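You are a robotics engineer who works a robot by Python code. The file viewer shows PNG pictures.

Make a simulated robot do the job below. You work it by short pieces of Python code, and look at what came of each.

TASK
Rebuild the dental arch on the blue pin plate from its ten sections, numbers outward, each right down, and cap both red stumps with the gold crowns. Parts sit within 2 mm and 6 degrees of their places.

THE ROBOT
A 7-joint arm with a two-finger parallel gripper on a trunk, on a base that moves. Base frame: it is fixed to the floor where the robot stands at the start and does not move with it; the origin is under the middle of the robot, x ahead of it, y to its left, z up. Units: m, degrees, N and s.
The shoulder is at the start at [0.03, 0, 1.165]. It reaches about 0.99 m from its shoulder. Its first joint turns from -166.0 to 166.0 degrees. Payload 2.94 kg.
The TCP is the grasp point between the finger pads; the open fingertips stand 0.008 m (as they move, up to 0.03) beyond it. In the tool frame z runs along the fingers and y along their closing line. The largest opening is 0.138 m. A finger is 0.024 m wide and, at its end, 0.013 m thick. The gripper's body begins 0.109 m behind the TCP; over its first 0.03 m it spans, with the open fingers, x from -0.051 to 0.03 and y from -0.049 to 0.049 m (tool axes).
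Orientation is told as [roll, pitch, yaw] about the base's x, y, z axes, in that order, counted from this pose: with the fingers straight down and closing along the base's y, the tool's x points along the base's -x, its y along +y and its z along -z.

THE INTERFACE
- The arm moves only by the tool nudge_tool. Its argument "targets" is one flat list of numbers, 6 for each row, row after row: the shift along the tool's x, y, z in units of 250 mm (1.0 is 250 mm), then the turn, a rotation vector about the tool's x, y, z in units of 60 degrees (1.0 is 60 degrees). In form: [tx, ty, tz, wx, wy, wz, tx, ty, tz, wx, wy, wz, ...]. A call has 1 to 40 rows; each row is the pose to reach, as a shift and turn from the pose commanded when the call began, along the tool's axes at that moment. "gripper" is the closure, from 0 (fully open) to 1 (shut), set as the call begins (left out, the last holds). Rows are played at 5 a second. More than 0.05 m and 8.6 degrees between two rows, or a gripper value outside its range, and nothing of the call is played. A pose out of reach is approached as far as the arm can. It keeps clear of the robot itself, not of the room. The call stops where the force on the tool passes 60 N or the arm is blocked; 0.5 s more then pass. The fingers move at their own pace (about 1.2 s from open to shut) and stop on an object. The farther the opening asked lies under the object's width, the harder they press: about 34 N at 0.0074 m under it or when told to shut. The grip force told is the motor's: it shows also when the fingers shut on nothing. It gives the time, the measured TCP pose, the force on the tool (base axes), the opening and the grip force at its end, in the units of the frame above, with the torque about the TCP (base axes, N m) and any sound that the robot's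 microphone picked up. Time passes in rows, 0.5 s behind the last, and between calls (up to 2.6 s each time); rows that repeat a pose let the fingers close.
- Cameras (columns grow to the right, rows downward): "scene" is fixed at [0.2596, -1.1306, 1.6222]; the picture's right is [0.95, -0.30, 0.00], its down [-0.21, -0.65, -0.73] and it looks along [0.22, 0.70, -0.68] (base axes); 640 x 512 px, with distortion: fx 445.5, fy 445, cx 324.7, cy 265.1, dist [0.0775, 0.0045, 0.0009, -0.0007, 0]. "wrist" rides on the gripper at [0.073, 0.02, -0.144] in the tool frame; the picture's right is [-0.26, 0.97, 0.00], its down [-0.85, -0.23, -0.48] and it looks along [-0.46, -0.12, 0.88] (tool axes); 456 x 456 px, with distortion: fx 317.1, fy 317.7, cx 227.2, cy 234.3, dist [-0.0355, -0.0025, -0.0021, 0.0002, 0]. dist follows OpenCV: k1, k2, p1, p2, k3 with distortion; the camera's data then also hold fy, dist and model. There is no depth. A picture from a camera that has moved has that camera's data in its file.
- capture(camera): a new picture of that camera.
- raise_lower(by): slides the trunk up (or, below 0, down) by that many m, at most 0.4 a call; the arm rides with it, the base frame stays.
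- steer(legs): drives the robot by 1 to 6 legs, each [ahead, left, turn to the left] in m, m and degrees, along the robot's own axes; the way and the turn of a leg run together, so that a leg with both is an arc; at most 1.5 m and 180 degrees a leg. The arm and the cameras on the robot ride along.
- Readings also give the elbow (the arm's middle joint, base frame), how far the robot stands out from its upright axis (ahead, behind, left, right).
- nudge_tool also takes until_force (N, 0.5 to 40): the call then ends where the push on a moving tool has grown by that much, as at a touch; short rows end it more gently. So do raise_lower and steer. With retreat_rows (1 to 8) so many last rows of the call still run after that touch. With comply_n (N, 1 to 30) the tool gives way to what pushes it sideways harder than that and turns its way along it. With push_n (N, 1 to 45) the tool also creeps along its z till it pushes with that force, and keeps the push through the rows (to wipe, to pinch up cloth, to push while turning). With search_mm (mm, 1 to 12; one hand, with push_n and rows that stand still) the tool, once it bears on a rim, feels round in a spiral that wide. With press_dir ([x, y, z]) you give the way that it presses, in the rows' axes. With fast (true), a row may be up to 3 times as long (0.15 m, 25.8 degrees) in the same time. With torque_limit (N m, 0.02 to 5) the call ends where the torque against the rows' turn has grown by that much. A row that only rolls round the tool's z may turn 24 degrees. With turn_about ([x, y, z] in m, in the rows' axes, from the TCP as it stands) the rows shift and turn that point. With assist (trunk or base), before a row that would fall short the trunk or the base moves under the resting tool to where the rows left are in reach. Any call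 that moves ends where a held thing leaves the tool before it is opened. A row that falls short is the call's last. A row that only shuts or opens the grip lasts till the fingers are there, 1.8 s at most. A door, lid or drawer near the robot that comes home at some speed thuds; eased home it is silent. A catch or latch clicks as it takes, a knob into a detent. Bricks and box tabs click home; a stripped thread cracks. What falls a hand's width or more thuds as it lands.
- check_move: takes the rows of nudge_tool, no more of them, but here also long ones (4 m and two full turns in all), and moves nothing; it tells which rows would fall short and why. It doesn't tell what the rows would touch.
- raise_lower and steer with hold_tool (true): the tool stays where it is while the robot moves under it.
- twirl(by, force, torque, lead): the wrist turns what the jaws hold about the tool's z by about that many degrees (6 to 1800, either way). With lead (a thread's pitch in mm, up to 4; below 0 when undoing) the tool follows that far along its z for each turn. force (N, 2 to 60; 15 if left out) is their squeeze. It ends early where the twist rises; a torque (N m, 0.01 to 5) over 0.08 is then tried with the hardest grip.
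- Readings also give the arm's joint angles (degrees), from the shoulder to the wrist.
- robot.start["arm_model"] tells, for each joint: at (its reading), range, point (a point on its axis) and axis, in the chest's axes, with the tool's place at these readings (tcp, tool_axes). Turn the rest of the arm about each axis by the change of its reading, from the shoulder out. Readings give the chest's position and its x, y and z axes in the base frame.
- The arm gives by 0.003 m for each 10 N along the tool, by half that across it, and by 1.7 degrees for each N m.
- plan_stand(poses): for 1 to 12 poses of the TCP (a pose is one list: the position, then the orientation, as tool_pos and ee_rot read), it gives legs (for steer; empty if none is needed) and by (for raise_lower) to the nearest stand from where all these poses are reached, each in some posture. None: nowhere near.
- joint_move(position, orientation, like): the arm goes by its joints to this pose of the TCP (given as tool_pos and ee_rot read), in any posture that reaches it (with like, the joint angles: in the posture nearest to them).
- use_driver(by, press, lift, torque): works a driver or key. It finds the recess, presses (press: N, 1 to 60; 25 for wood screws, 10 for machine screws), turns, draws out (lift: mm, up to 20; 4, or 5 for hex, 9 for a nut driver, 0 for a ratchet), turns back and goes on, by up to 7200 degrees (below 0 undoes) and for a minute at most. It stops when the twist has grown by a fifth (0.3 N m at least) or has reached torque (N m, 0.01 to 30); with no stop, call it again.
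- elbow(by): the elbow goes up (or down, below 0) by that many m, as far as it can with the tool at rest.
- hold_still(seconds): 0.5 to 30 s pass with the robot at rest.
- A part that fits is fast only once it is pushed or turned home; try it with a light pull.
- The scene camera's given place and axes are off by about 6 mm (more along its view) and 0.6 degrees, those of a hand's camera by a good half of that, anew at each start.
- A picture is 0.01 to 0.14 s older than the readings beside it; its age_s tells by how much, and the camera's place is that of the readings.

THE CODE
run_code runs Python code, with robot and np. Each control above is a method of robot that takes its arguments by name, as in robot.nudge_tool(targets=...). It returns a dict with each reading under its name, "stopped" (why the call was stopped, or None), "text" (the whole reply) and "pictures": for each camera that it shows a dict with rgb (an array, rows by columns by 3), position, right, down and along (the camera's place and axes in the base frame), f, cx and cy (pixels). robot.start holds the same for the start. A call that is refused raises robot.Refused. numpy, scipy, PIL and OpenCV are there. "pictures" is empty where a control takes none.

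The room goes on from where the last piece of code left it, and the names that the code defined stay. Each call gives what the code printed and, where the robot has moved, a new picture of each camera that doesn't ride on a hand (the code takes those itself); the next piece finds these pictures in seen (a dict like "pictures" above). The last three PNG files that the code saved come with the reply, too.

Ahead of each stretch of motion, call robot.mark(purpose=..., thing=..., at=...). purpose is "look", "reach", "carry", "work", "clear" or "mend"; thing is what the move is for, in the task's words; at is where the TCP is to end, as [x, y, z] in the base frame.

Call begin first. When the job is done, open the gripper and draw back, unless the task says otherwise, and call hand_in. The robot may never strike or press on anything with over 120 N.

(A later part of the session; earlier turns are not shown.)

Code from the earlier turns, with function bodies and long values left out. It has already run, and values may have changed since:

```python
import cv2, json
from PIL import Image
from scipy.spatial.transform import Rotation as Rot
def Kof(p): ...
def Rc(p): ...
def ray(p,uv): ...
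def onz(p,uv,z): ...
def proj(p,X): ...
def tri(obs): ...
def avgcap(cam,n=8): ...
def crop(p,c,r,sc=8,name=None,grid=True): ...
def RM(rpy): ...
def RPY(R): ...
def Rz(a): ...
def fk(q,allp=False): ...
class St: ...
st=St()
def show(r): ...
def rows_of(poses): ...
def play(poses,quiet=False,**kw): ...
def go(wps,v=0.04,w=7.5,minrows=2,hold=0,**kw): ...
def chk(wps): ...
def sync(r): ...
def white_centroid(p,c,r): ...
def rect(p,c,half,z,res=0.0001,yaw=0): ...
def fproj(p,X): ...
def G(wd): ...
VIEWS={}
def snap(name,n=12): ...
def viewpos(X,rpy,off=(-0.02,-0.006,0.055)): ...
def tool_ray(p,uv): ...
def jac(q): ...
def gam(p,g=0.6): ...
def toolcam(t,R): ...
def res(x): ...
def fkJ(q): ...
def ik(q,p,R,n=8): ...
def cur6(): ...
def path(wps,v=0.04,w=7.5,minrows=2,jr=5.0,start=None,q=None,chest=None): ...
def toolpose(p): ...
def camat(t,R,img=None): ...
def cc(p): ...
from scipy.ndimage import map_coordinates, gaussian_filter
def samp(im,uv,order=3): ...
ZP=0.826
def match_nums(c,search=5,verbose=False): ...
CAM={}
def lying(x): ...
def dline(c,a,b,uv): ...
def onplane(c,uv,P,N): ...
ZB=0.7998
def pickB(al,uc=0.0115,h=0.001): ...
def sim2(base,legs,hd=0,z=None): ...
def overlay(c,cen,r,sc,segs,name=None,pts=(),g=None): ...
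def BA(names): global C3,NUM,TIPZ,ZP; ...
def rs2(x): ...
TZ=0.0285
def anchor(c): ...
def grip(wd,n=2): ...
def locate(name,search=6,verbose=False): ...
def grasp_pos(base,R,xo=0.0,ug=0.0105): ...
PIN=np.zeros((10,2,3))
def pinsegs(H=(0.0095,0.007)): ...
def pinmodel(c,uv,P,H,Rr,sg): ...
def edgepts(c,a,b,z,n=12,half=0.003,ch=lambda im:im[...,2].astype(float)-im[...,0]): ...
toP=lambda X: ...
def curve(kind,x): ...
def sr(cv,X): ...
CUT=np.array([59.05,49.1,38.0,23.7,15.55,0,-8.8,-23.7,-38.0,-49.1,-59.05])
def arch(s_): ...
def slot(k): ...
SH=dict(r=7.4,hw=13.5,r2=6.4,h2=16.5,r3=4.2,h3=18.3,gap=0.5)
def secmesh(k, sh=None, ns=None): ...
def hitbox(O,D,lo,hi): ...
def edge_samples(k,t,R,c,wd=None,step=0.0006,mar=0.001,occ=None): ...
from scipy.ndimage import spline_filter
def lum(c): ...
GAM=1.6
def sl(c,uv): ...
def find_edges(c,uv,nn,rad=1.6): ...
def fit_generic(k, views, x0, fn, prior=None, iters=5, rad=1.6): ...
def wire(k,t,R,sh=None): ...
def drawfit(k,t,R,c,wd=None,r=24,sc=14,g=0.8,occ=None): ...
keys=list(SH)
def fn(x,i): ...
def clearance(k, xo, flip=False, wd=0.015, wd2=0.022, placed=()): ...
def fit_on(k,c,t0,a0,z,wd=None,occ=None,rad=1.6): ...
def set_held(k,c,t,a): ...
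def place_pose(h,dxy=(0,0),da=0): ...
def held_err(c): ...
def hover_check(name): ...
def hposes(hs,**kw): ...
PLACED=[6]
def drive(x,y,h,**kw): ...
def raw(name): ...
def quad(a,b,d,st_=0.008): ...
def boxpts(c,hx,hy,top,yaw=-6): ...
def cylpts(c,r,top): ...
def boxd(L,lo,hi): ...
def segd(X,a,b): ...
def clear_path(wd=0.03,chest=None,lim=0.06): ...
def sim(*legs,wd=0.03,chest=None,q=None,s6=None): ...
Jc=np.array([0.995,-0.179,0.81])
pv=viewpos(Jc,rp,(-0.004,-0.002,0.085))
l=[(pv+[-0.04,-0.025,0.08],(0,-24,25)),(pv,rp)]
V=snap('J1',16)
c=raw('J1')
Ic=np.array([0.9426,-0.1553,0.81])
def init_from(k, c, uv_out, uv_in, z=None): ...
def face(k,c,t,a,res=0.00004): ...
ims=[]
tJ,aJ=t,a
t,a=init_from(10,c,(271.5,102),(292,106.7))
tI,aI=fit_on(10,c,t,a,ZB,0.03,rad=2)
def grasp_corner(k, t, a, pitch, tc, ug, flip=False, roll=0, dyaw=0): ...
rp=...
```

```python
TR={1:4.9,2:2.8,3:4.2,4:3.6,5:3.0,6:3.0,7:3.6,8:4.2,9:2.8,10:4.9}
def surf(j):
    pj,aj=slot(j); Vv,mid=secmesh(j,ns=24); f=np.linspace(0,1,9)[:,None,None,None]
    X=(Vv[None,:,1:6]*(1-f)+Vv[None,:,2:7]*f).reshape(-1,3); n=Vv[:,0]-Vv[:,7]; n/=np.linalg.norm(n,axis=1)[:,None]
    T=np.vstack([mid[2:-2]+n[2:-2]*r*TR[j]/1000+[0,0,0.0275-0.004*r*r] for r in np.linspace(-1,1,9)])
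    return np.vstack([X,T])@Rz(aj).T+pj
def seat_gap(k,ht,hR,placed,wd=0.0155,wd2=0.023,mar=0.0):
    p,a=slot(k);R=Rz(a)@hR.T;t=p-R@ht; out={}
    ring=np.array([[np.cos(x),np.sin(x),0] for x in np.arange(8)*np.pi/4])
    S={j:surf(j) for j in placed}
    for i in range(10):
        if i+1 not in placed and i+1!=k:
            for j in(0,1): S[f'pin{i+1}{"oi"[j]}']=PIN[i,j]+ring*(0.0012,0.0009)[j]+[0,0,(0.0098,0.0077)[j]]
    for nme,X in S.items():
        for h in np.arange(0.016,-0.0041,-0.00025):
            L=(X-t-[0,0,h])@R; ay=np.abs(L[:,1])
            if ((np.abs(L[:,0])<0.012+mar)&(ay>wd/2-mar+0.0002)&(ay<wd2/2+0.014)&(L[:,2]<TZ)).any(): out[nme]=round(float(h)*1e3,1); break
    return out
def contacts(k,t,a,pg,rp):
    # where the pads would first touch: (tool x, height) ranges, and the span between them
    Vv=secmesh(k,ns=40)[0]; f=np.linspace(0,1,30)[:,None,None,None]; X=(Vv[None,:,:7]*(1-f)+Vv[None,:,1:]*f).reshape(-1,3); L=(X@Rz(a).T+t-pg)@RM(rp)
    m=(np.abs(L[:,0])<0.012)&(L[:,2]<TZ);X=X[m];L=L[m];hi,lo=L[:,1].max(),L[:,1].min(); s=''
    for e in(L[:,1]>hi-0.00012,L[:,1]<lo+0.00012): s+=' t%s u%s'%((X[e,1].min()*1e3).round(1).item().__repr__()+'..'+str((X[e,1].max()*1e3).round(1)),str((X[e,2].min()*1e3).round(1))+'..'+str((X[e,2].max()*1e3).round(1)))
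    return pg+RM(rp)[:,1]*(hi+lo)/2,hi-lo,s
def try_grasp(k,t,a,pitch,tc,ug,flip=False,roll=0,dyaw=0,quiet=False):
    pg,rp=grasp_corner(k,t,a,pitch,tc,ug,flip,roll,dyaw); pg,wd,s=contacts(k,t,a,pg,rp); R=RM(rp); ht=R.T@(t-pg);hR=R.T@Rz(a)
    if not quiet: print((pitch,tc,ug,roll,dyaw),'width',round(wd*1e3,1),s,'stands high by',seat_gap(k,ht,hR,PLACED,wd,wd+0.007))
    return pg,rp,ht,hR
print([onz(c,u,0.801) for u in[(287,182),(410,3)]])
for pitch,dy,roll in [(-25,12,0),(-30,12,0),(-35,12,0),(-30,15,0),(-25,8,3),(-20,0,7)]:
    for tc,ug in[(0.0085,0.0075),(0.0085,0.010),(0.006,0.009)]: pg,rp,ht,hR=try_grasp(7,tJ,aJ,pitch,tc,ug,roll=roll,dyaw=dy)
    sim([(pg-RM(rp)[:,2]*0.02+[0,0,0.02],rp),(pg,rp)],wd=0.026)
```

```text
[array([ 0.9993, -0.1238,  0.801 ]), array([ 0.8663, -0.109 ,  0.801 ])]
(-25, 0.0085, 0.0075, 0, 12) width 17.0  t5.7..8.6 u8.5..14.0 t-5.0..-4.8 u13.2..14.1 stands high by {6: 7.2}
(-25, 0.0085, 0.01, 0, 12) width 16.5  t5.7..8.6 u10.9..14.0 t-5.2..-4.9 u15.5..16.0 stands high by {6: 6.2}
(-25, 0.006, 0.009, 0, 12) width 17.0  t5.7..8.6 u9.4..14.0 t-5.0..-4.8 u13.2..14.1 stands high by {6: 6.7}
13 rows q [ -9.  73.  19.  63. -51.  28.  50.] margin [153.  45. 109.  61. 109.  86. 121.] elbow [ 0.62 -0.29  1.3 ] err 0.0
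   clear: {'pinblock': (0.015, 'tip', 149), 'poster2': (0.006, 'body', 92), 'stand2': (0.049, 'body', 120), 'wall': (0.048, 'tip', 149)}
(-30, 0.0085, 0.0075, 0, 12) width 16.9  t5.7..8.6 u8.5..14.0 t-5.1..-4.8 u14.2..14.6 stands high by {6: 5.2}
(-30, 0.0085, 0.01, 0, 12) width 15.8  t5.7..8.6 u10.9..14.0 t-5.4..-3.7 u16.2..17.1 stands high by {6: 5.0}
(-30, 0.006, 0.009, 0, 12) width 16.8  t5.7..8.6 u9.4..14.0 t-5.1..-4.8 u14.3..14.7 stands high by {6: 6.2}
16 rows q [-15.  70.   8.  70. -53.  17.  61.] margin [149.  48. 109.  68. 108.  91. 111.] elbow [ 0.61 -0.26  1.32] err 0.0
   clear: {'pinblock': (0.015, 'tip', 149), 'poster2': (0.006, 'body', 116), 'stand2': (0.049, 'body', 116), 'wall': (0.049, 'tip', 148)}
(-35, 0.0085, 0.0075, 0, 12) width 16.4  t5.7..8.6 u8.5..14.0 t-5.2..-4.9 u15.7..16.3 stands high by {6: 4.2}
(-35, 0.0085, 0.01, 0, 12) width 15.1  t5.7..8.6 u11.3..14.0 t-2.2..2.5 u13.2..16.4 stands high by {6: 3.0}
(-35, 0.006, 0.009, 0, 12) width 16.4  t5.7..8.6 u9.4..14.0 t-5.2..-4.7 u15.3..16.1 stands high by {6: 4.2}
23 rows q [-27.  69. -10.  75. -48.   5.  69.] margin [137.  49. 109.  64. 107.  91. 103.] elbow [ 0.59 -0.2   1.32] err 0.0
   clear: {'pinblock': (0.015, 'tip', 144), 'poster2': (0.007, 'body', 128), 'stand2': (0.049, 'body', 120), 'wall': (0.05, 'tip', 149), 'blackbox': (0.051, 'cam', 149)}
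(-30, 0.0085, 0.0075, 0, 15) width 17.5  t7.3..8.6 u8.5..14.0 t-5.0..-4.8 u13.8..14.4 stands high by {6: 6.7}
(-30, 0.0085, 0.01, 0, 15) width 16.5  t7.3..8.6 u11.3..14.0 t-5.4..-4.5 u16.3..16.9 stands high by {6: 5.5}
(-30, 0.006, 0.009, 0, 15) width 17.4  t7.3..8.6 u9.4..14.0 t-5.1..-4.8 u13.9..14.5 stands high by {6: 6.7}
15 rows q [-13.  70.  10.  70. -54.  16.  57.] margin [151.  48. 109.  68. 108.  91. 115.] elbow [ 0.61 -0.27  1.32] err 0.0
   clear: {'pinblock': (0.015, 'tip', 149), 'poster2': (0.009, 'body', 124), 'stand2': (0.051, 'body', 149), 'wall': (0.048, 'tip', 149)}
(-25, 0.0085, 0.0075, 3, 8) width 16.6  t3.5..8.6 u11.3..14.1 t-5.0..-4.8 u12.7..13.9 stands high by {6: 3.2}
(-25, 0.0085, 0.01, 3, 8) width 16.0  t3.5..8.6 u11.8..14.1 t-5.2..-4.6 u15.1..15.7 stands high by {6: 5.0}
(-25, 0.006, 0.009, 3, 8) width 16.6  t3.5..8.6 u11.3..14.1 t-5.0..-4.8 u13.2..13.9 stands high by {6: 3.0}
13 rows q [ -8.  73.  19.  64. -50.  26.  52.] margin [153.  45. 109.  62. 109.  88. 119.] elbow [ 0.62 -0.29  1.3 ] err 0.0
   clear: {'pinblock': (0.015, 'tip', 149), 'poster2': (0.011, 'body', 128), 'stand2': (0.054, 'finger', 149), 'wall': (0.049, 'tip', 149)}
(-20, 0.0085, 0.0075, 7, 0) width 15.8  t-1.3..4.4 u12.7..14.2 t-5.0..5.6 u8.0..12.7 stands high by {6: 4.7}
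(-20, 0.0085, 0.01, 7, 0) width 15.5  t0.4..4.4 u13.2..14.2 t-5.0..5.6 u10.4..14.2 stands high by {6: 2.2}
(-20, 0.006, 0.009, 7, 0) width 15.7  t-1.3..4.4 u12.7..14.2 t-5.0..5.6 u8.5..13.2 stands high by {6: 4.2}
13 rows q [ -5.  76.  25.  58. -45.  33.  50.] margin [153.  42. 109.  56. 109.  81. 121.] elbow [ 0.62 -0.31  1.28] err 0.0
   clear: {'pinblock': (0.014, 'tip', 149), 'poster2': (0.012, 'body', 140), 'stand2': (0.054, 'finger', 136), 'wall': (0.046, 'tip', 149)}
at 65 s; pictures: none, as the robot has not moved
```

```python
for pitch,dy,roll in [(-14,0,8),(-18,0,8),(-22,0,8),(-18,2,7)]:
    for tc,ug in[(0.017,0.007),(0.017,0.0085),(0.016,0.0075),(0.015,0.008)]: pg,rp,ht,hR=try_grasp(7,tJ,aJ,pitch,tc,ug,roll=roll,dyaw=dy)
    print(np.degrees(np.arctan2(RM(rp)[1,1],RM(rp)[0,1])))
    sim([(pg-RM(rp)[:,2]*0.03,rp),(pg,rp)],wd=0.026)
```

```text
(-14, 0.017, 0.007, 8, 0) width 15.8  t-1.3..4.4 u13.2..14.3 t-5.0..5.6 u9.0..12.3 stands high by {6: 2.5}
(-14, 0.017, 0.0085, 8, 0) width 15.6  t-0.4..4.4 u13.2..14.3 t-5.0..5.6 u10.4..13.8 stands high by {6: 1.0}
(-14, 0.016, 0.0075, 8, 0) width 15.8  t-1.3..4.4 u13.2..14.3 t-5.0..5.6 u9.4..12.3 stands high by {6: 3.2}
(-14, 0.015, 0.008, 8, 0) width 15.7  t-1.3..4.4 u13.2..14.3 t-5.0..5.6 u9.4..12.7 stands high by {6: 3.7}
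77.55935960750018
14 rows q [ -3.  79.  31.  51. -41.  42.  42.] margin [153.  39. 109.  49. 109.  73. 128.] elbow [ 0.62 -0.32  1.26] err 0.0
   clear: {'pinblock': (0.015, 'tip', 149), 'poster2': (0.016, 'body', 128), 'stand2': (0.055, 'finger', 149), 'wall': (0.049, 'body', 148)}
(-18, 0.017, 0.007, 8, 0) width 15.6  t-0.4..4.4 u13.2..14.3 t-5.0..5.6 u9.9..13.8 stands high by {6: 0.5}
(-18, 0.017, 0.0085, 8, 0) width 15.3  t1.3..5.7 u13.7..14.7 t5.0..5.6 u11.3..11.8 stands high by {6: -0.8}
(-18, 0.016, 0.0075, 8, 0) width 15.6  t-0.4..4.4 u13.2..14.3 t-5.0..5.6 u9.9..13.8 stands high by {6: 1.2}
(-18, 0.015, 0.008, 8, 0) width 15.6  t0.0..4.4 u13.2..14.3 t-5.0..5.6 u10.4..13.9 stands high by {6: 1.7}
78.09882342090512
13 rows q [ -4.  76.  27.  59. -44.  34.  48.] margin [153.  42. 109.  57. 109.  81. 123.] elbow [ 0.62 -0.31  1.28] err 0.0
   clear: {'pinblock': (0.015, 'tip', 149), 'poster2': (0.014, 'body', 140), 'stand2': (0.055, 'finger', 149), 'wall': (0.054, 'tip', 149)}
(-22, 0.017, 0.007, 8, 0) width 15.4  t1.8..5.2 u13.7..14.4 t4.7..5.6 u10.9..11.3 stands high by {6: -1.3}
(-22, 0.017, 0.0085, 8, 0) width 14.9  t2.6..7.3 u13.7..15.4 t5.0..5.6 u12.3..12.7 stands high by {}
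(-22, 0.016, 0.0075, 8, 0) width 15.3  t1.8..5.7 u13.2..14.5 t5.0..5.6 u10.9..11.3 stands high by {6: -1.0}
(-22, 0.015, 0.008, 8, 0) width 15.3  t2.2..5.7 u13.7..14.5 t5.3..5.6 u10.9..11.3 stands high by {6: -0.5}
78.62575718900541
13 rows q [ -6.  73.  21.  65. -46.  27.  54.] margin [153.  45. 109.  63. 109.  88. 116.] elbow [ 0.62 -0.3   1.3 ] err 0.0
   clear: {'pinblock': (0.015, 'tip', 149), 'poster2': (0.012, 'body', 144), 'stand2': (0.055, 'finger', 149), 'wall': (0.055, 'tip', 149)}
(-18, 0.017, 0.007, 7, 2) width 15.8  t0.0..5.7 u12.7..14.2 t-5.0..-4.8 u13.2..13.8 stands high by {6: 0.7}
(-18, 0.017, 0.0085, 7, 2) width 15.4  t2.6..6.1 u13.7..14.3 t-5.1..-4.6 u14.5..14.7 stands high by {6: -0.3}
(-18, 0.016, 0.0075, 7, 2) width 15.8  t0.4..5.7 u12.7..14.2 t-5.0..-4.8 u13.2..13.8 stands high by {6: 1.5}
(-18, 0.015, 0.008, 7, 2) width 15.8  t0.4..5.7 u12.7..14.2 t-5.0..-4.5 u13.2..13.9 stands high by {6: 2.2}
79.78496236362022
13 rows q [ -4.  76.  27.  58. -44.  35.  46.] margin [153.  42. 109.  56. 109.  80. 124.] elbow [ 0.62 -0.31  1.28] err 0.0
   clear: {'pinblock': (0.015, 'tip', 149), 'poster2': (0.014, 'body', 136), 'stand2': (0.055, 'finger', 149), 'wall': (0.055, 'tip', 149)}
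at 65 s; pictures: none, as the robot has not moved
```

```python
st.p[2]+=0.002; st.pz=0.5**2
def est(name):
    # camera at the commanded place, height filtered with the readings
    p=VIEWS[name]; t,R=toolpose(p); st.pz+=0.12**2; g=st.pz/(st.pz+0.65**2); dz=t[2]-st.p[2]; st.p=st.p+[0,0,g*dz]; st.pz*=1-g
    print('dz read',round(dz*1e3,2),'gain',round(g,2),'dxy',((t-st.p)[:2]*1e3).round(1),'drot',np.degrees(cv2.Rodrigues(R@st.R.T)[0].ravel()).round(2))
    st.R=Rot.from_matrix([st.R,R]).mean().as_matrix()
    c=camat(st.p,R,p['rgb']); c.update(t=st.p.copy(),R=R); CAM[name]=c; return c
GP=dict(pitch=-16,tc=0.0165,ug=0.0075,roll=9,dyaw=-2)
tJ2=tJ+np.r_[(st.p-c['t'])[:2],0]
pg,rp,ht,hR=try_grasp(7,tJ2,aJ,**GP); l=[(pg-RM(rp)[:,2]*0.028,rp)]; sim(l,[(pg,rp)],wd=0.026)
robot.mark(purpose='reach',thing='arch section 7',at=pg.tolist())
go(l,gripper=G(0.026),jr=4)
snap('J2'); c=est('J2'); crop(c,(228,228),228,3,'w.png')
ims=[]
for k in (5,7):
    t,a=fit_on(k,c,tJ2,aJ-4*(k==5),ZB,0.026,rad=2.5); ims.append(drawfit(k,t,Rz(a),c,0.026))
Image.fromarray(np.hstack(ims)).save('a.png')
```

```text
(-16, 0.0165, 0.0075, 9, -2) width 15.8  t-1.3..3.1 u13.2..14.3 t5.0..5.6 u9.9..10.4 stands high by {}
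10 rows q [ -2.  72.  29.  61. -42.  37.  48.] margin [153.  46. 109.  59. 109.  78. 124.] elbow [ 0.62 -0.32  1.3 ] err 0.0
   clear: {'pinblock': (0.016, 'tip', 76), 'poster2': (0.019, 'body', 149), 'stand2': (0.06, 'finger', 149)}
5 rows q [ -3.  77.  29.  56. -42.  37.  47.] margin [161.  41. 118.  54. 122.  78. 124.] elbow [ 0.62 -0.32  1.28] err 0.0
   clear: {'pinblock': (0.013, 'tip', 149), 'poster2': (0.017, 'body', 36), 'stand2': (0.056, 'finger', 148), 'wall': (0.053, 'tip', 149)}
t 67.4 stop None pos [0.9725, -0.1827, 0.8633] rot [9.2, -15.9, -16.7] F [0.1, 0.7, 0.1] T [0.02, -0.02, -0.06] w 0.0261 gf 0.1 q [-1.8, 72.2, 28.9, 61.8, -41.8, 36.3, 48.0] base [0.2346, -0.3159, -6.0] chest [0.2333, -0.3135, 1.2237]
   > joints allow a turn about the tool's z of: [170.0, -230.0]
   meas-cmd mm [-1.4  0.3 -1. ]
dz read -0.96 gain 0.38 dxy [-1.5  0. ] drot [ 0.24  0.08 -0.23]
fit [ 995.55 -177.8    73.77] rms 0.51 n 88 sd [0.12 0.06 0.71]
fit [ 995.69 -178.1    75.59] rms 0.44 n 106 sd [0.07 0.05 0.46]
at 67 s; pictures: scene, w.png, a.png
```

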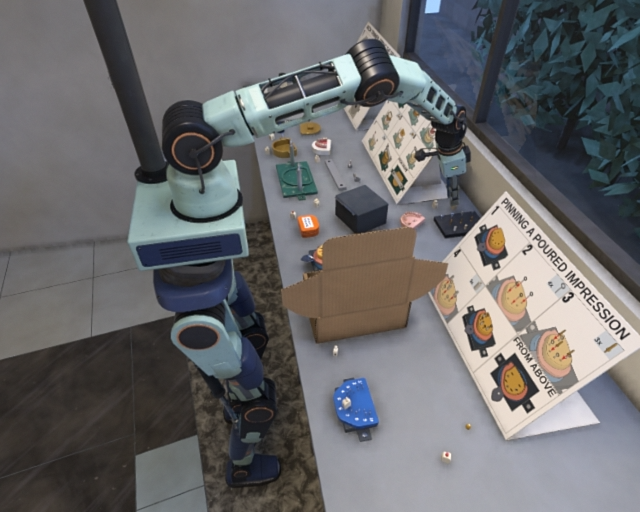

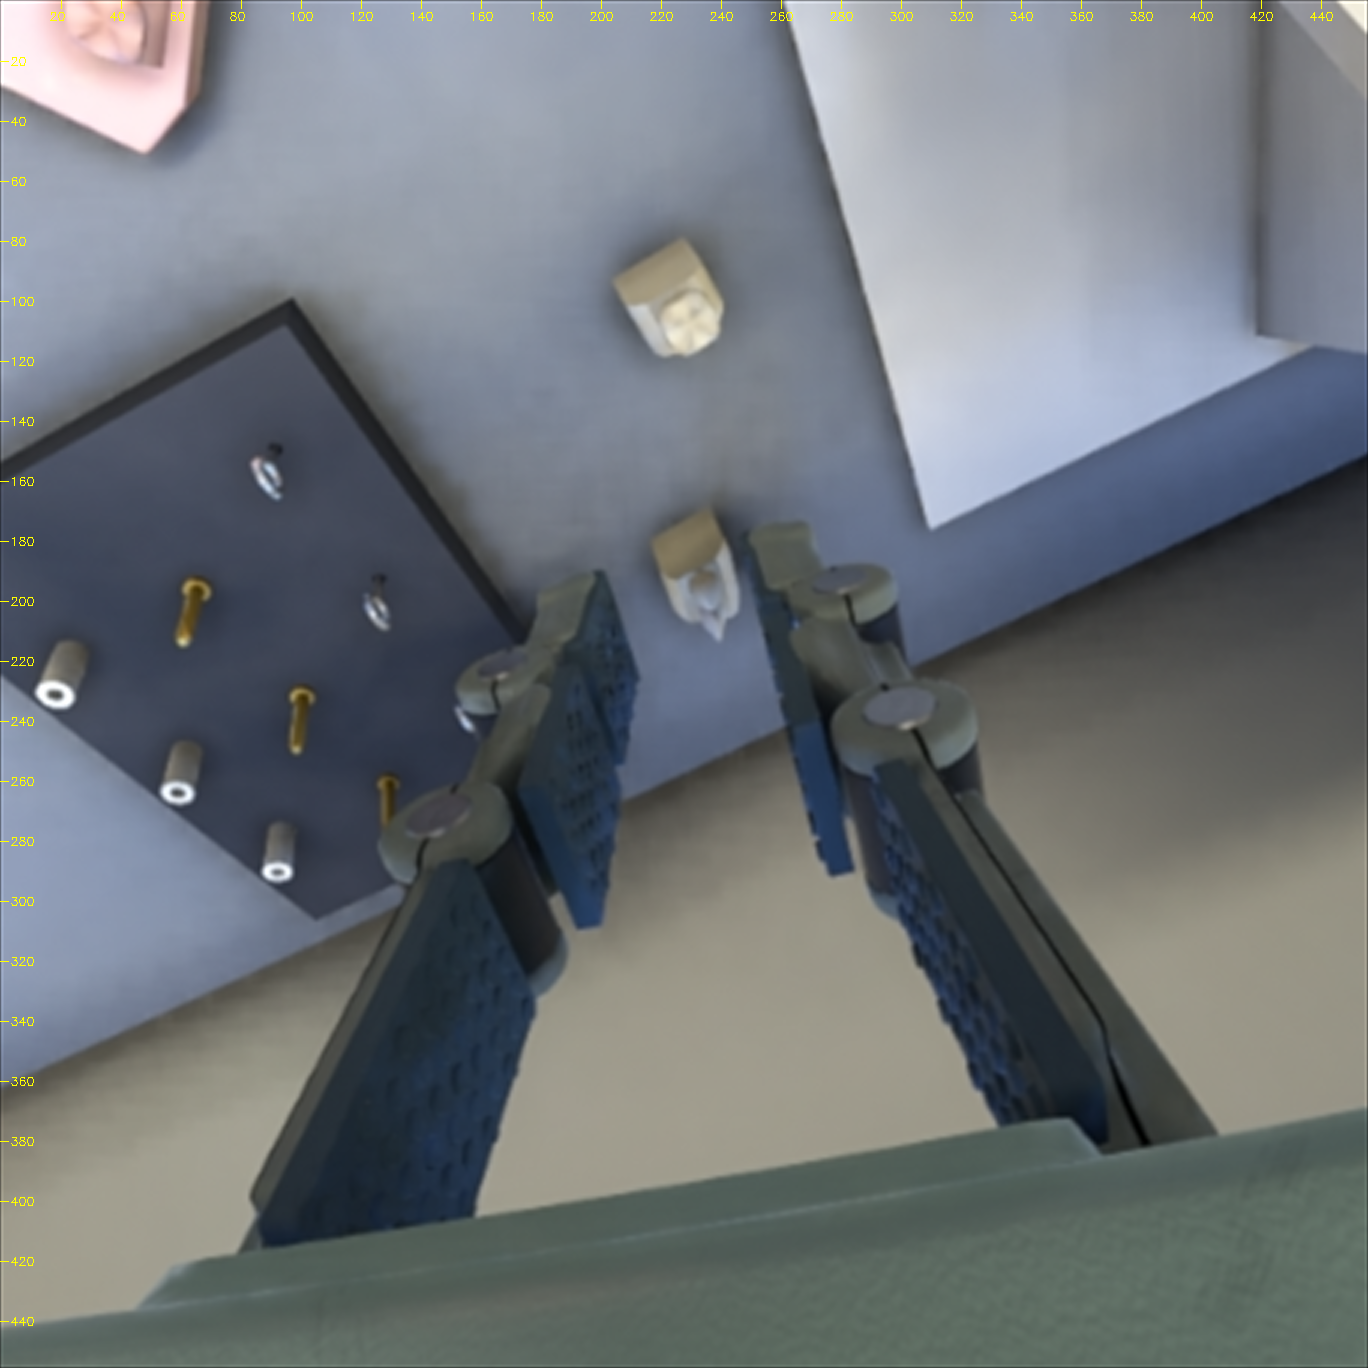

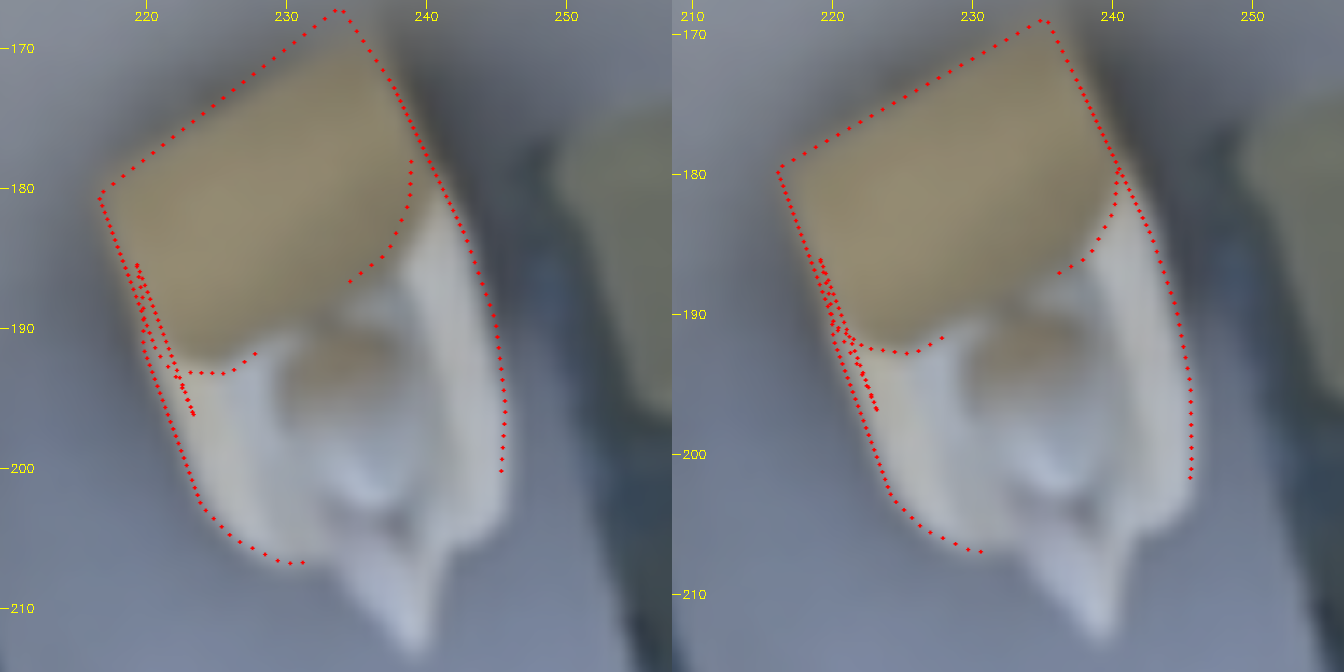

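```python
def lum(c):
    if 'lum2' not in c:
        im=(c['rgb'].astype(float)/255)**GAM; c['lum2']=[spline_filter(gaussian_filter(im@w_,0.4)) for w_ in([0.35,0.5,0.15],[1.3,0,-1.3])]
    return c['lum2']
def find_edges(c,uv,nn,rad=1.6):
    ts=np.arange(-rad-0.5,rad+0.51,0.05); U=uv[:,None]+ts[None,:,None]*nn[:,None]
    v=np.array([map_coordinates(L,[U[...,1],U[...,0]],order=3,prefilter=False,mode='nearest') for L in lum(c)]); g=np.linalg.norm(v[...,20:]-v[...,:-20],axis=0); ts=ts[10:-10]
    i=g.argmax(1); ok=(i>0)&(i<len(ts)-1); gm=g.max(1)/(v[0].mean(1)+0.03)
    return uv+ts[i][:,None]*nn,ok*np.clip(gm/0.2,0,1)
_es=edge_samples
def edge_samples(k,t,R,c,wd=None,step=0.0006,mar=0.001,occ=None):
    A,B,Fr,nn,wt=_es(k,t,R,c,wd,step,mar,occ); Vv=secmesh(k)[0]; n=len(Vv); cam=R.T@(c['position']-t)
    f=[]
    for i in range(n-1):
        e=Vv[i+1,7]-Vv[i,7]; m=np.array([-e[1],e[0],0])/np.linalg.norm(e); d=cam-Vv[i,7]; f.append(m@d/np.linalg.norm(d))
    ia,ja,ib,jb=A//8,A%8,B//8,B%8
    bad=(ia==ib)&(ia>0)&(ia<n-1)&(ja>=4)
    if min(f)<0.08:
        near=0 if np.linalg.norm(cam-Vv[0,7])<np.linalg.norm(cam-Vv[-1,7]) else n-1
        bad|=((ja==7)&(jb==7))|((ja==6)&(jb==7)&(ia!=near))
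    return A[~bad],B[~bad],Fr[~bad],nn[~bad],wt[~bad]
sh0=np.array([7.4,14,6.1,16.5,4.2,18.5,0.6])
def shapefit(k,items):
    n=len(items); fn=lambda x,i:(np.r_[x[3*i:3*i+2]/1000,items[i][2][2]],Rz(x[3*i+2]),dict(zip(keys,x[3*n:])))
    x,e,m,sd=fit_generic(k,[(c_,wd,None) for c_,wd,t_,a_ in items],np.r_[np.ravel([[t_[0]*1e3,t_[1]*1e3,a_] for c_,wd,t_,a_ in items]),sh0],fn,lambda x:(x[3*n:]-sh0)*0.5); print(k,x.round(2),round(e,2),sd[3*n:].round(2))
shapefit(6,[(CAM['W3'],None,(0.44693,-0.83053,ZB),211.7),(CAM['B6'],0.0295,(0.4305,-0.8353,ZB),201.8),(CAM['P6d'],0.024,(0.43918,-0.7247,ZP),187.7)])
shapefit(7,[(CAM['J1'],0.03,tJ,aJ),(CAM['J2'],0.026,t,a)])
shapefit(10,[(CAM['J1'],0.03,tI,aI),(CAM['J2'],0.026,tI+t-tJ,aI)])
```

```text
6 [ 447.   -830.71  211.92  430.46 -835.25  201.97  439.14 -724.62  187.69    7.36   13.92    6.18   16.59    4.5    18.23    0.53] 0.25 [0.04 0.42 0.28 0.48 0.32 0.23 0.11]
7 [ 994.64 -177.87   75.31  995.64 -178.07   74.77    7.56   13.3     6.27   16.72    5.06   18.5     0.82] 0.29 [0.05 0.53 0.3  0.53 0.33 0.16 0.16]
10 [ 939.98 -154.49  -88.85  941.12 -154.4   -89.31    7.48   13.56    6.24   16.55    4.7    18.15    0.12] 0.17 [0.03 0.49 0.27 0.47 0.37 0.24 0.1 ]
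at 67 s; pictures: none, as the robot has not moved
```

```python
SH.update(r=7.47,hw=13.7,r2=6.22,h2=16.55,r3=4.7,h3=18.3,gap=0.55)
t,a=fit_on(7,c,t,a,ZB,0.026)
GP=dict(pitch=-16,tc=0.0150,ug=0.0078,roll=9,dyaw=-2)
pg,rp,ht,hR=try_grasp(7,t,a,**GP)
r=go([(pg,rp)],v=0.008); grip(0.008)
snap('J3'); c=est('J3')
def fit6(k,c,t,R,wd,pri=(0.1,0.1,1.0,0.1,0.1,0.1),rad=2):
    fn=lambda x,i:(t+R@x[:3]/1000,R@cv2.Rodrigues(np.radians(x[3:]))[0],SH)
    x,e,n,sd=fit_generic(k,[(c,wd,None)],np.full(6,0.01),fn,lambda x:x*pri,rad=rad); print('fit6',x.round(2),'rms',round(e,2),'n',round(n),'sd',sd.round(2)); return fn(x,0)[:2]
t3,a3=fit_on(7,c,t,a,ZB,st.r['gripper_width']); t6_,R6_=fit6(7,c,t3,Rz(a3),st.r['gripper_width'])
Image.fromarray(np.hstack([drawfit(7,t3,Rz(a3),c,0.0155),drawfit(7,t6_,R6_,c,0.0155)])).save('a.png')
```

```text
fit [ 995.81 -178.11   74.56] rms 0.34 n 94 sd [0.06 0.06 0.5 ]
(-16, 0.015, 0.0078, 9, -2) width 16.0  t-1.4..3.1 u13.2..14.1 t5.3..5.6 u9.4..9.9 stands high by {6: 1.5}
t 68.9 stop None pos [0.9819, -0.1795, 0.8396] rot [9.2, -15.9, -17.1] F [-0.8, -0.5, 0.2] T [-0.03, 0.05, 0.01] w 0.0261 gf 0.1 q [-3.4, 76.8, 28.5, 55.9, -41.5, 37.0, 47.0] base [0.2346, -0.3158, -6.0] chest [0.2332, -0.3135, 1.2237]
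   > joints allow a turn about the tool's z of: [170.0, -230.0]
   meas-cmd mm [-1.6 -0.2  1.6]
t 70.1 stop None pos [0.9821, -0.1795, 0.8395] rot [9.1, -15.8, -17.6] F [0.1, 1.1, -0.3] T [0.0, -0.04, 0.01] w 0.0151 gf 25.7 q [-3.6, 76.7, 28.3, 55.9, -41.4, 37.0, 47.6] base [0.2346, -0.3158, -6.0] chest [0.2333, -0.3134, 1.2237]
   > mean force: [0.39, 0.04, 0.0]
   > joints allow a turn about the tool's z of: [170.0, -230.0]
   meas-cmd mm [-1.4 -0.2  1.5]
dz read 0.79 gain 0.3 dxy [-1.1  0.1] drot [ 0.13  0.13 -0.1 ]
fit [ 995.87 -178.16   73.51] rms 0.28 n 32 sd [0.08 0.16 0.99]
fit6 [ 0.08  0.04  0.05  0.01 -0.31  0.16] rms 0.28 n 32 sd [0.29 0.31 0.4  0.54 1.16 1.14]
at 70 s; pictures: scene, a.png
```

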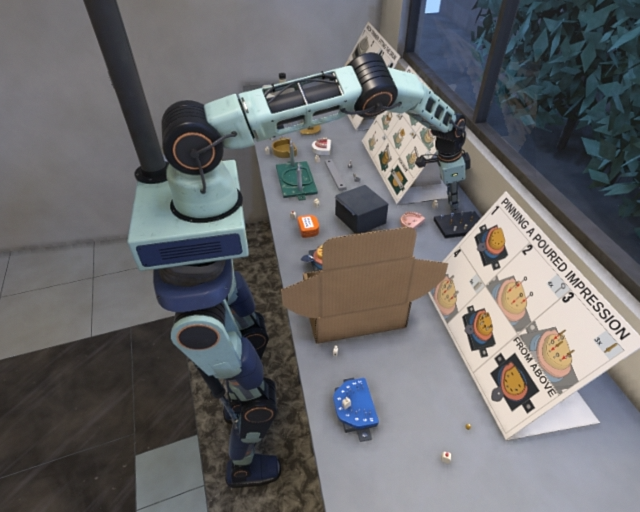

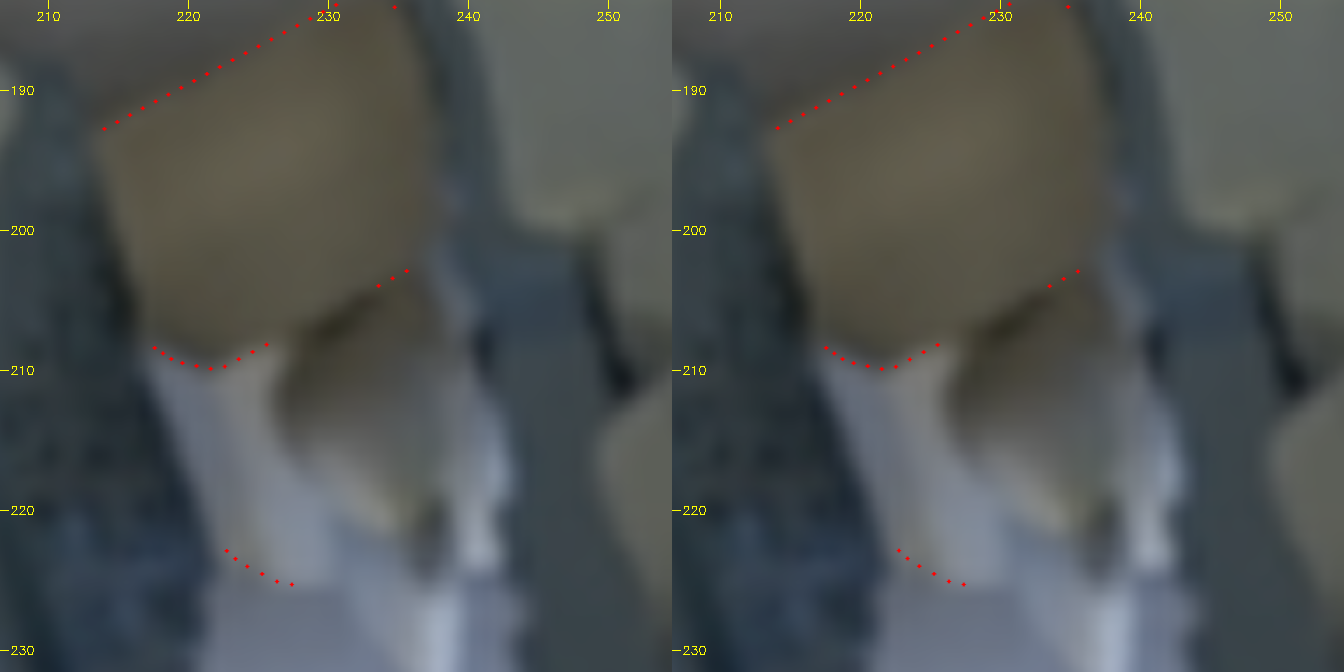

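```python
set_held(7,c,t3,(a3+a)/2); st.pyaw=128
ph,rp=place_pose(0.030); print(ph,rp)
r0=cur6()[3:]
l=[(st.p+[-0.012,-0.006,0.05],r0),((0.90,-0.25,1.02),(5,-14,-5)),((0.66,-0.38,1.19),(0,-6,40)),((0.52,-0.55,1.225),(2,-6,80)),((0.47,-0.70,1.17),(6,-12,112)),(ph+[0,0,0.10],rp),(ph,rp)]
sim(l,[place_pose(0)],wd=0.016); chk(l)
```

```text
[ 0.455  -0.7413  0.8946] [  9.0858 -15.8389 126.7266]
46 rows q [  95.   78.   67.   94.  -75.   84. -142.] margin [48. 40. 40. 31. 89. 15. 28.] elbow [ 0.23 -0.67  1.29] err 0.0
   clear: {'wall': (0.052, 'body', 0), 'pinblock': (0.019, 'tip', 0), 'poster2': (0.015, 'body', 0), 'stand2': (0.054, 'finger', 0)}
4 rows q [  94.   80.   64.   92.  -77.   82. -141.] margin [69. 38. 80. 53. 87. 31. 30.] elbow [ 0.23 -0.67  1.27] err 0.0
   clear: {}
46 rows
every row is in reach
at 70 s; pictures: scene
```

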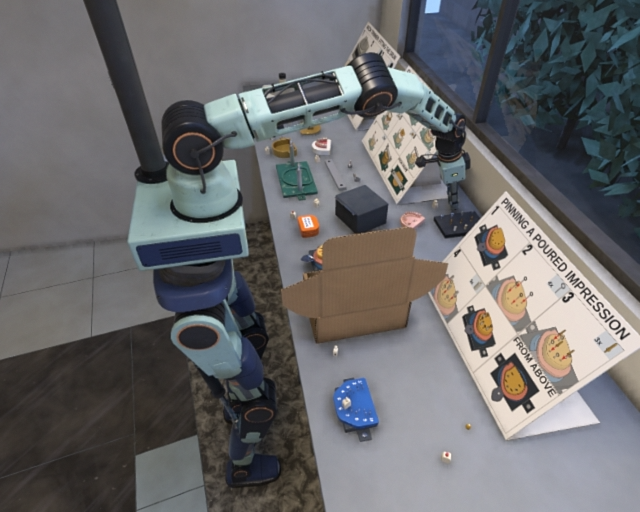

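```python
def go(wps,v=0.04,w=7.5,minrows=2,hold=0,jr=5.0,**kw):
    P,y=path(wps,v,w,minrows,jr)
    while len(P)>40 and jr<7.4: jr+=0.25; P,y=path(wps,v,8.2,minrows,jr)
    if len(P)>40:   # split near the highest point, easing in and out
        Y=st.Y.copy(); i=int(np.clip(Y[:,2].argmax(),50,100)); print('split at',Y[i].round(2))
        r=go([(y_[:3],y_[3:]) for y_ in Y[i:0:-6][::-1]],v,w,minrows,0,5.5,**kw)
        if r['stopped']: return r
        return go([(y_[:3],y_[3:]) for y_ in Y[:i:-6][::-1]],v,w,minrows,hold,5.5,**kw)
    r=play(P+[P[-1]]*hold,**kw)
    if not r['stopped']: st.yaw=y
    return r
robot.mark(purpose='carry',thing='arch section 7',at=place_pose(0)[0].tolist())
go(l)
c=hover_check('P7')
```

```text
t 78.6 stop None pos [0.4543, -0.7419, 0.8938] rot [9.0, -15.9, 126.9] F [1.1, 0.7, -0.6] T [0.02, 0.01, 0.0] w 0.0151 gf 25.5 q [95.9, 78.6, 67.4, 93.7, -75.9, 85.0, -141.6] base [0.2346, -0.3158, -6.0] chest [0.2333, -0.3134, 1.2242]
   > joints allow a turn about the tool's z of: [360.0, -30.0]
   meas-cmd mm [-0.7 -0.6 -0.8]
locate [1, 2, 7, 8, 9, 10] d [-1.04  0.43  0.13  0.01 -0.01  0.05] rms px 0.04
  true [ 0.4528 -0.7409  0.894 ] [  8.98 -15.89 126.96] true-cmd mm [-2.18  0.43 -0.57] deg [ 0.1  -0.05  0.21]
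section vs place (out,tang,up) mm [ 1.42 -1.71 29.44] rot [-0.05  0.1   0.21]
in-hand refit [0.08 0.13 0.65] 0.27 23 [0.16 0.08 0.94]
at 79 s; pictures: scene, a.png
```

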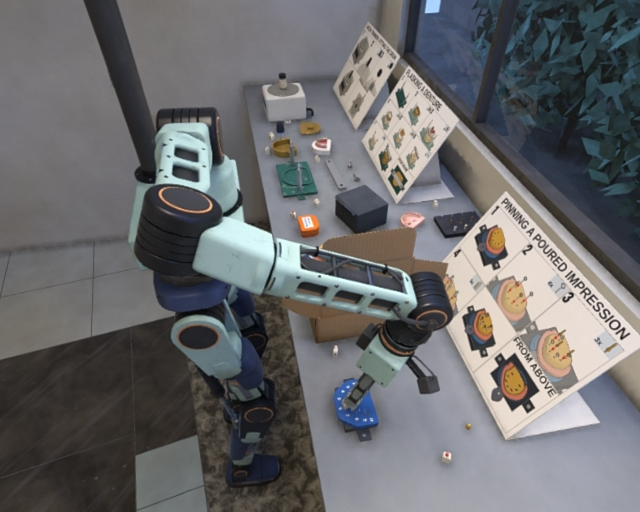

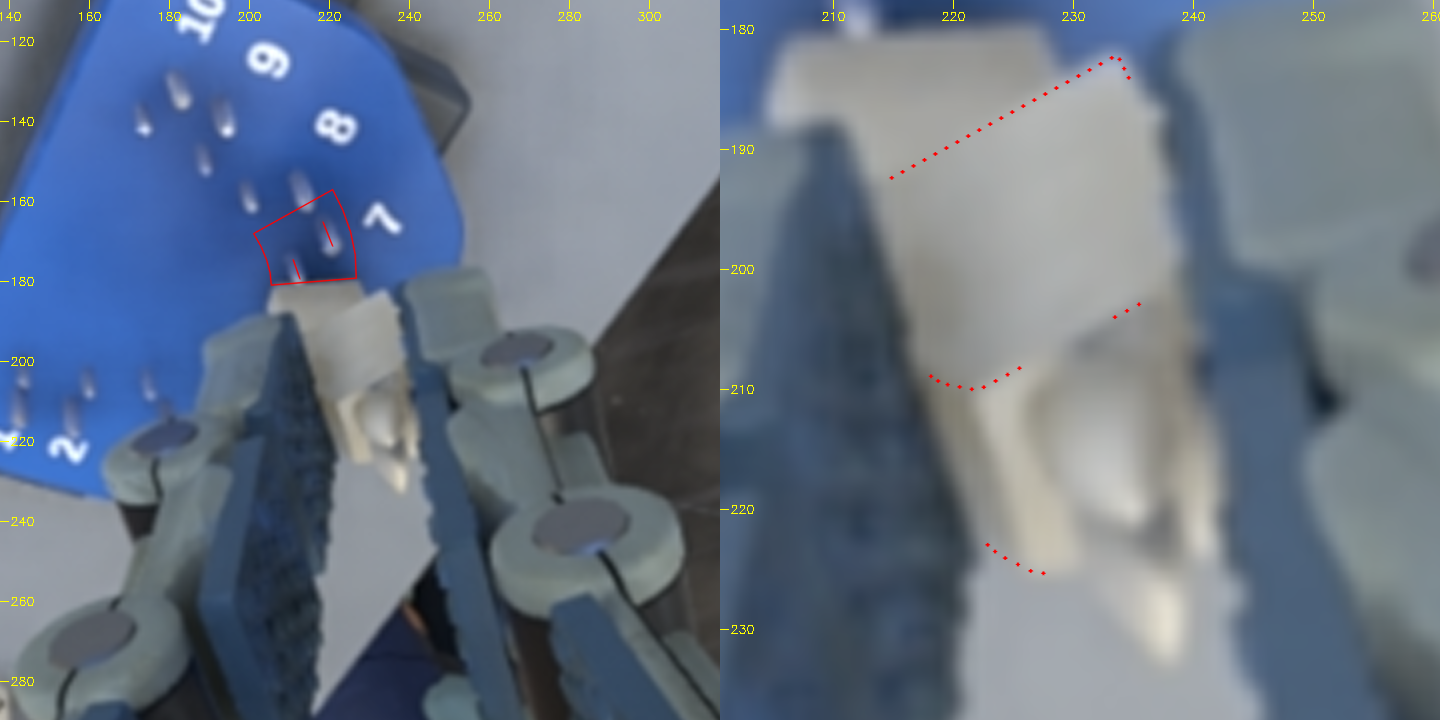

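```python
def blend(c,gp=1.0,gr=0.5):
    st.p=st.p+gp*(c['t']-st.p); st.R=cv2.Rodrigues(gr*cv2.Rodrigues(c['R']@st.R.T)[0])[0]@st.R
def away(k):
    d=np.zeros(3)
    if k-1 in PLACED: d+=np.cross([0,0,1],arch(CUT[k-1])[1])
    if k+1 in PLACED: d-=np.cross([0,0,1],arch(CUT[k])[1])
    return d[:2]/1000
def down(pairs): return [hposes([h],dxy=away(st.k)*o+st.bias)[0] for h,o in pairs]
st.bias=np.zeros(2)
st.hR=st.hR@Rz(0.3)
blend(c)
r=play(down([(27,1.0),(23,1.4),(19,1.3),(16,0.8),(13.5,0.3),(12.5,0.2),(12.5,0.2)]),until_force=4)
c=hover_check('P7b')
```

```text
t 80.2 stop None pos [0.4572, -0.7434, 0.8769] rot [8.9, -15.9, 126.4] F [-0.4, 0.2, -0.1] T [-0.04, -0.02, 0.01] w 0.0151 gf 26.2 q [94.6, 80.0, 65.8, 92.0, -76.6, 83.7, -141.4] base [0.2346, -0.3158, -6.0] chest [0.2333, -0.3135, 1.2242]
   > joints allow a turn about the tool's z of: [360.0, -30.0]
   meas-cmd mm [ 2.1 -1.8 -0.2]
locate [1, 2, 8, 9, 10] d [-0.59  0.2   0.53 -0.    0.01 -0.04] rms px 0.03
  true [ 0.4566 -0.7432  0.8772] [  8.96 -15.94 126.42] true-cmd mm [ 1.57 -1.65  0.12] deg [ 0.16 -0.04 -0.04]
section vs place (out,tang,up) mm [-0.25  2.39 12.63] rot [-0.1   0.13 -0.04]
in-hand refit [-0.15  0.12 -0.05] 0.3 35 [0.24 0.07 0.82]
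at 80 s; pictures: scene, a.png
```

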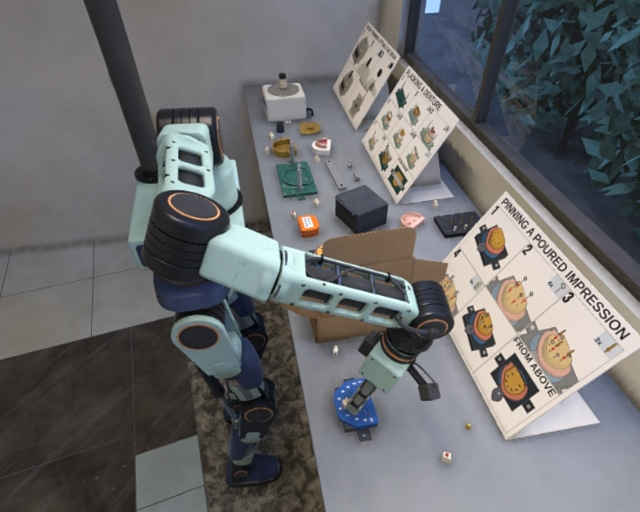

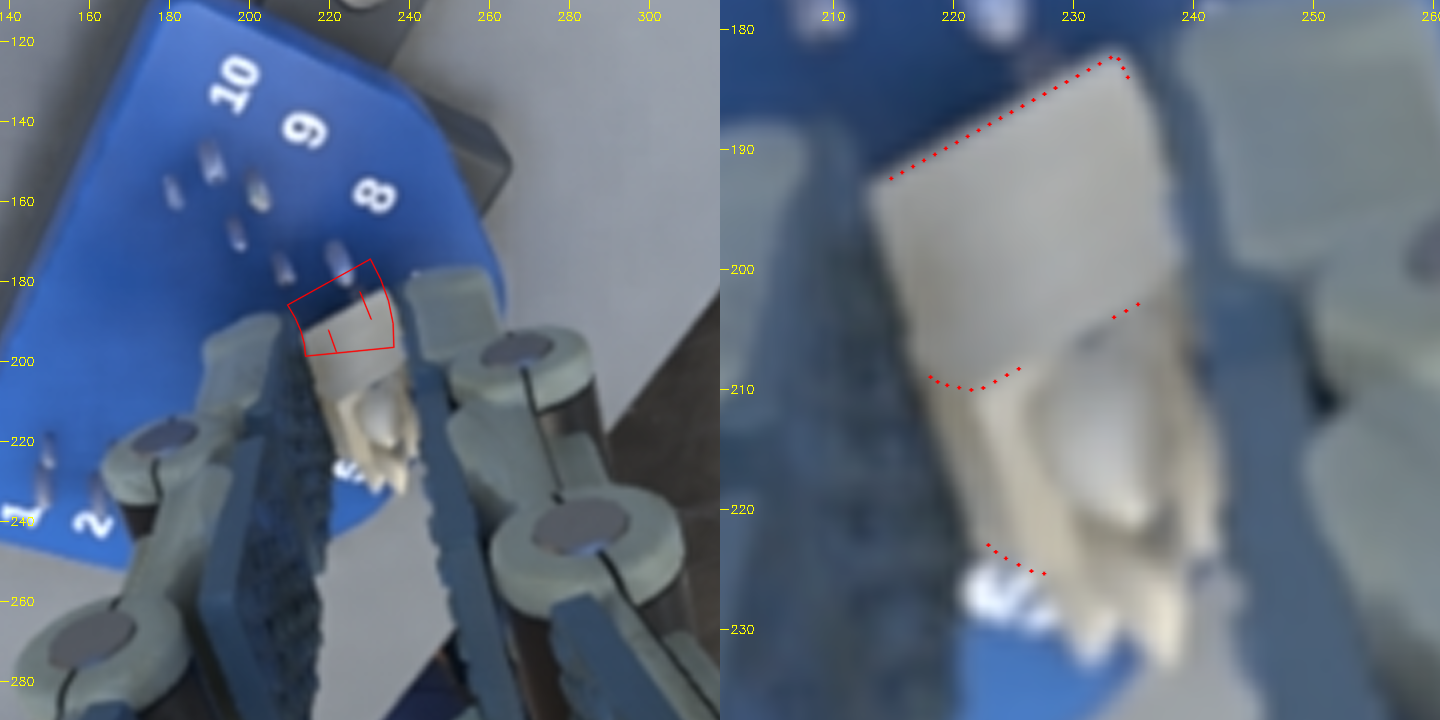

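```python
blend(c,0.85)
r=play(down([(12.2,1.0),(11.8,0.3),(11.3,0.15),(11.0,0.15)]),until_force=4)
c=hover_check('P7c')
```

```text
t 81.3 stop None pos [0.4561, -0.7408, 0.8747] rot [8.9, -15.9, 126.5] F [0.1, 0.0, -0.2] T [-0.01, 0.0, 0.01] w 0.0151 gf 25.7 q [94.9, 79.9, 65.6, 92.7, -76.7, 83.4, -141.2] base [0.2346, -0.3158, -6.0] chest [0.2333, -0.3134, 1.2242]
   > joints allow a turn about the tool's z of: [360.0, -30.0]
   meas-cmd mm [ 1.1  0.7 -0.9]
locate [2, 8, 9, 10] d [-0.51 -0.84  0.72  0.01  0.   -0.05] rms px 0.02
  true [ 0.4549 -0.7413  0.8755] [  8.9  -15.9  126.45] true-cmd mm [-0.1   0.23 -0.08] deg [ 0.16 -0.11 -0.02]
section vs place (out,tang,up) mm [-0.14 -0.14 10.91] rot [-0.05  0.18 -0.02]
in-hand refit [-0.03  0.15  0.02] 0.22 37 [0.17 0.06 0.78]
at 81 s; pictures: scene, a.png
```

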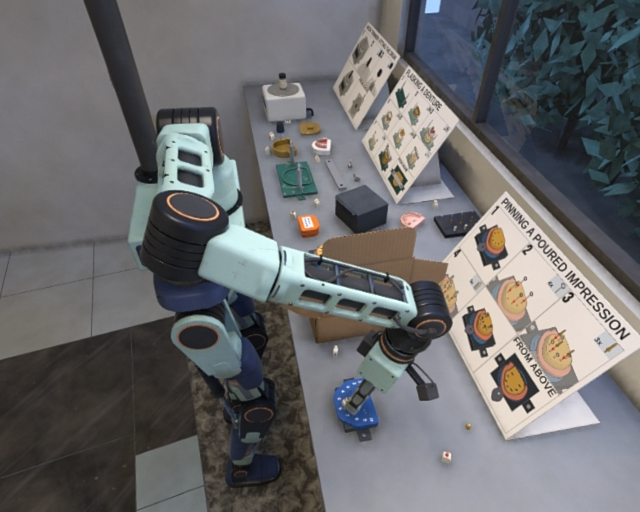

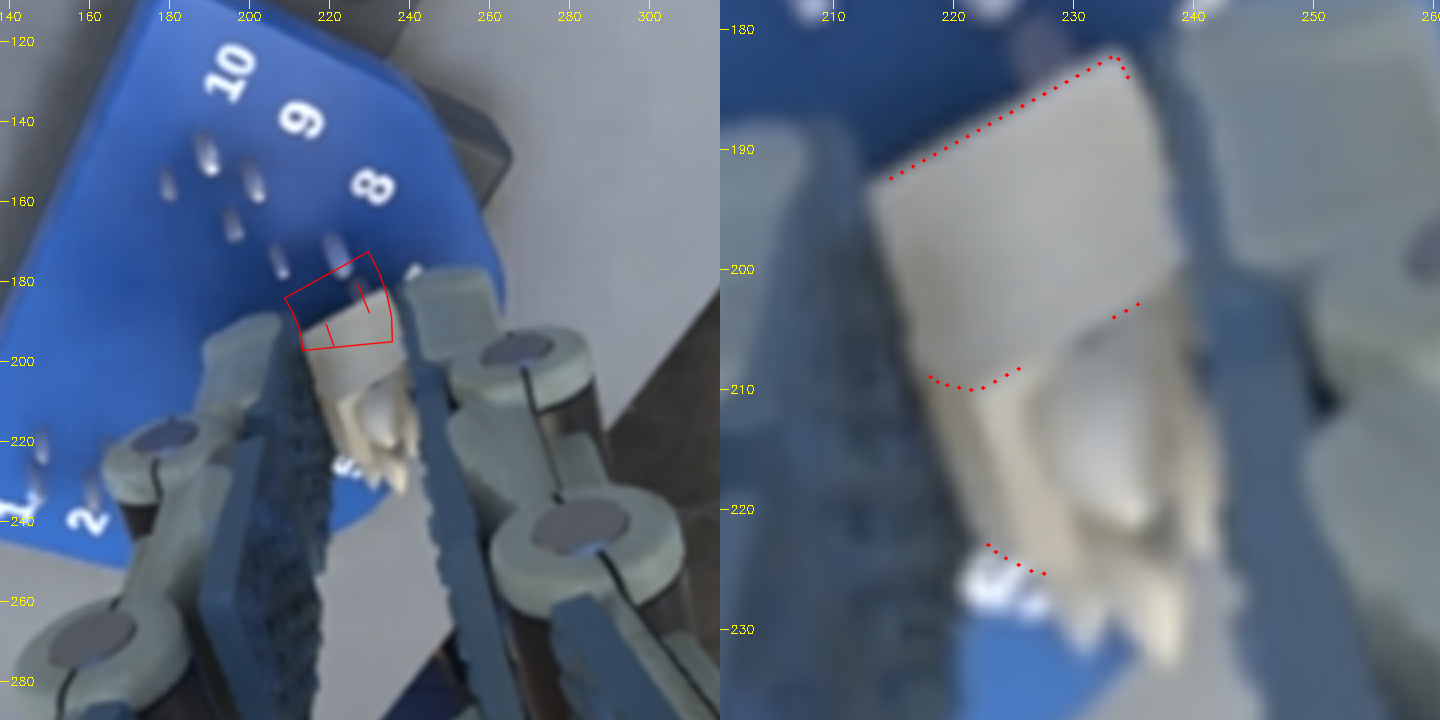

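```python
r=play(down([(h,0.2) for h in (10,8.7,7.3,6,4.5,3,1.5,0,-1.2)]),until_force=4)
c=hover_check('P7d')
```

```text
t 83.5 stop None pos [0.4563, -0.7409, 0.8637] rot [9.4, -15.7, 126.4] F [0.1, 0.3, 2.4] T [0.05, 0.07, -0.05] w 0.0151 gf 25.6 q [94.2, 80.6, 64.5, 92.2, -77.5, 82.5, -140.7] base [0.2346, -0.3158, -6.0] chest [0.2332, -0.3132, 1.2243]
   > joints allow a turn about the tool's z of: [360.0, -30.0]
   meas-cmd mm [1.2 0.7 0.3]
locate [1, 2, 8, 9, 10] d [-1.07 -0.71  0.46 -0.01  0.01 -0.03] rms px 0.04
  true [ 0.4551 -0.7414  0.8649] [  9.37 -15.74 126.26] true-cmd mm [0.06 0.14 1.52] deg [-0.24  0.16 -0.09]
section vs place (out,tang,up) mm [0.09 0.17 0.32] rot [ 0.09 -0.28 -0.09]
in-hand refit [ 0.12  0.15 -0.02] 0.2 31 [0.2  0.07 0.86]
at 83 s; pictures: scene, a.png
```

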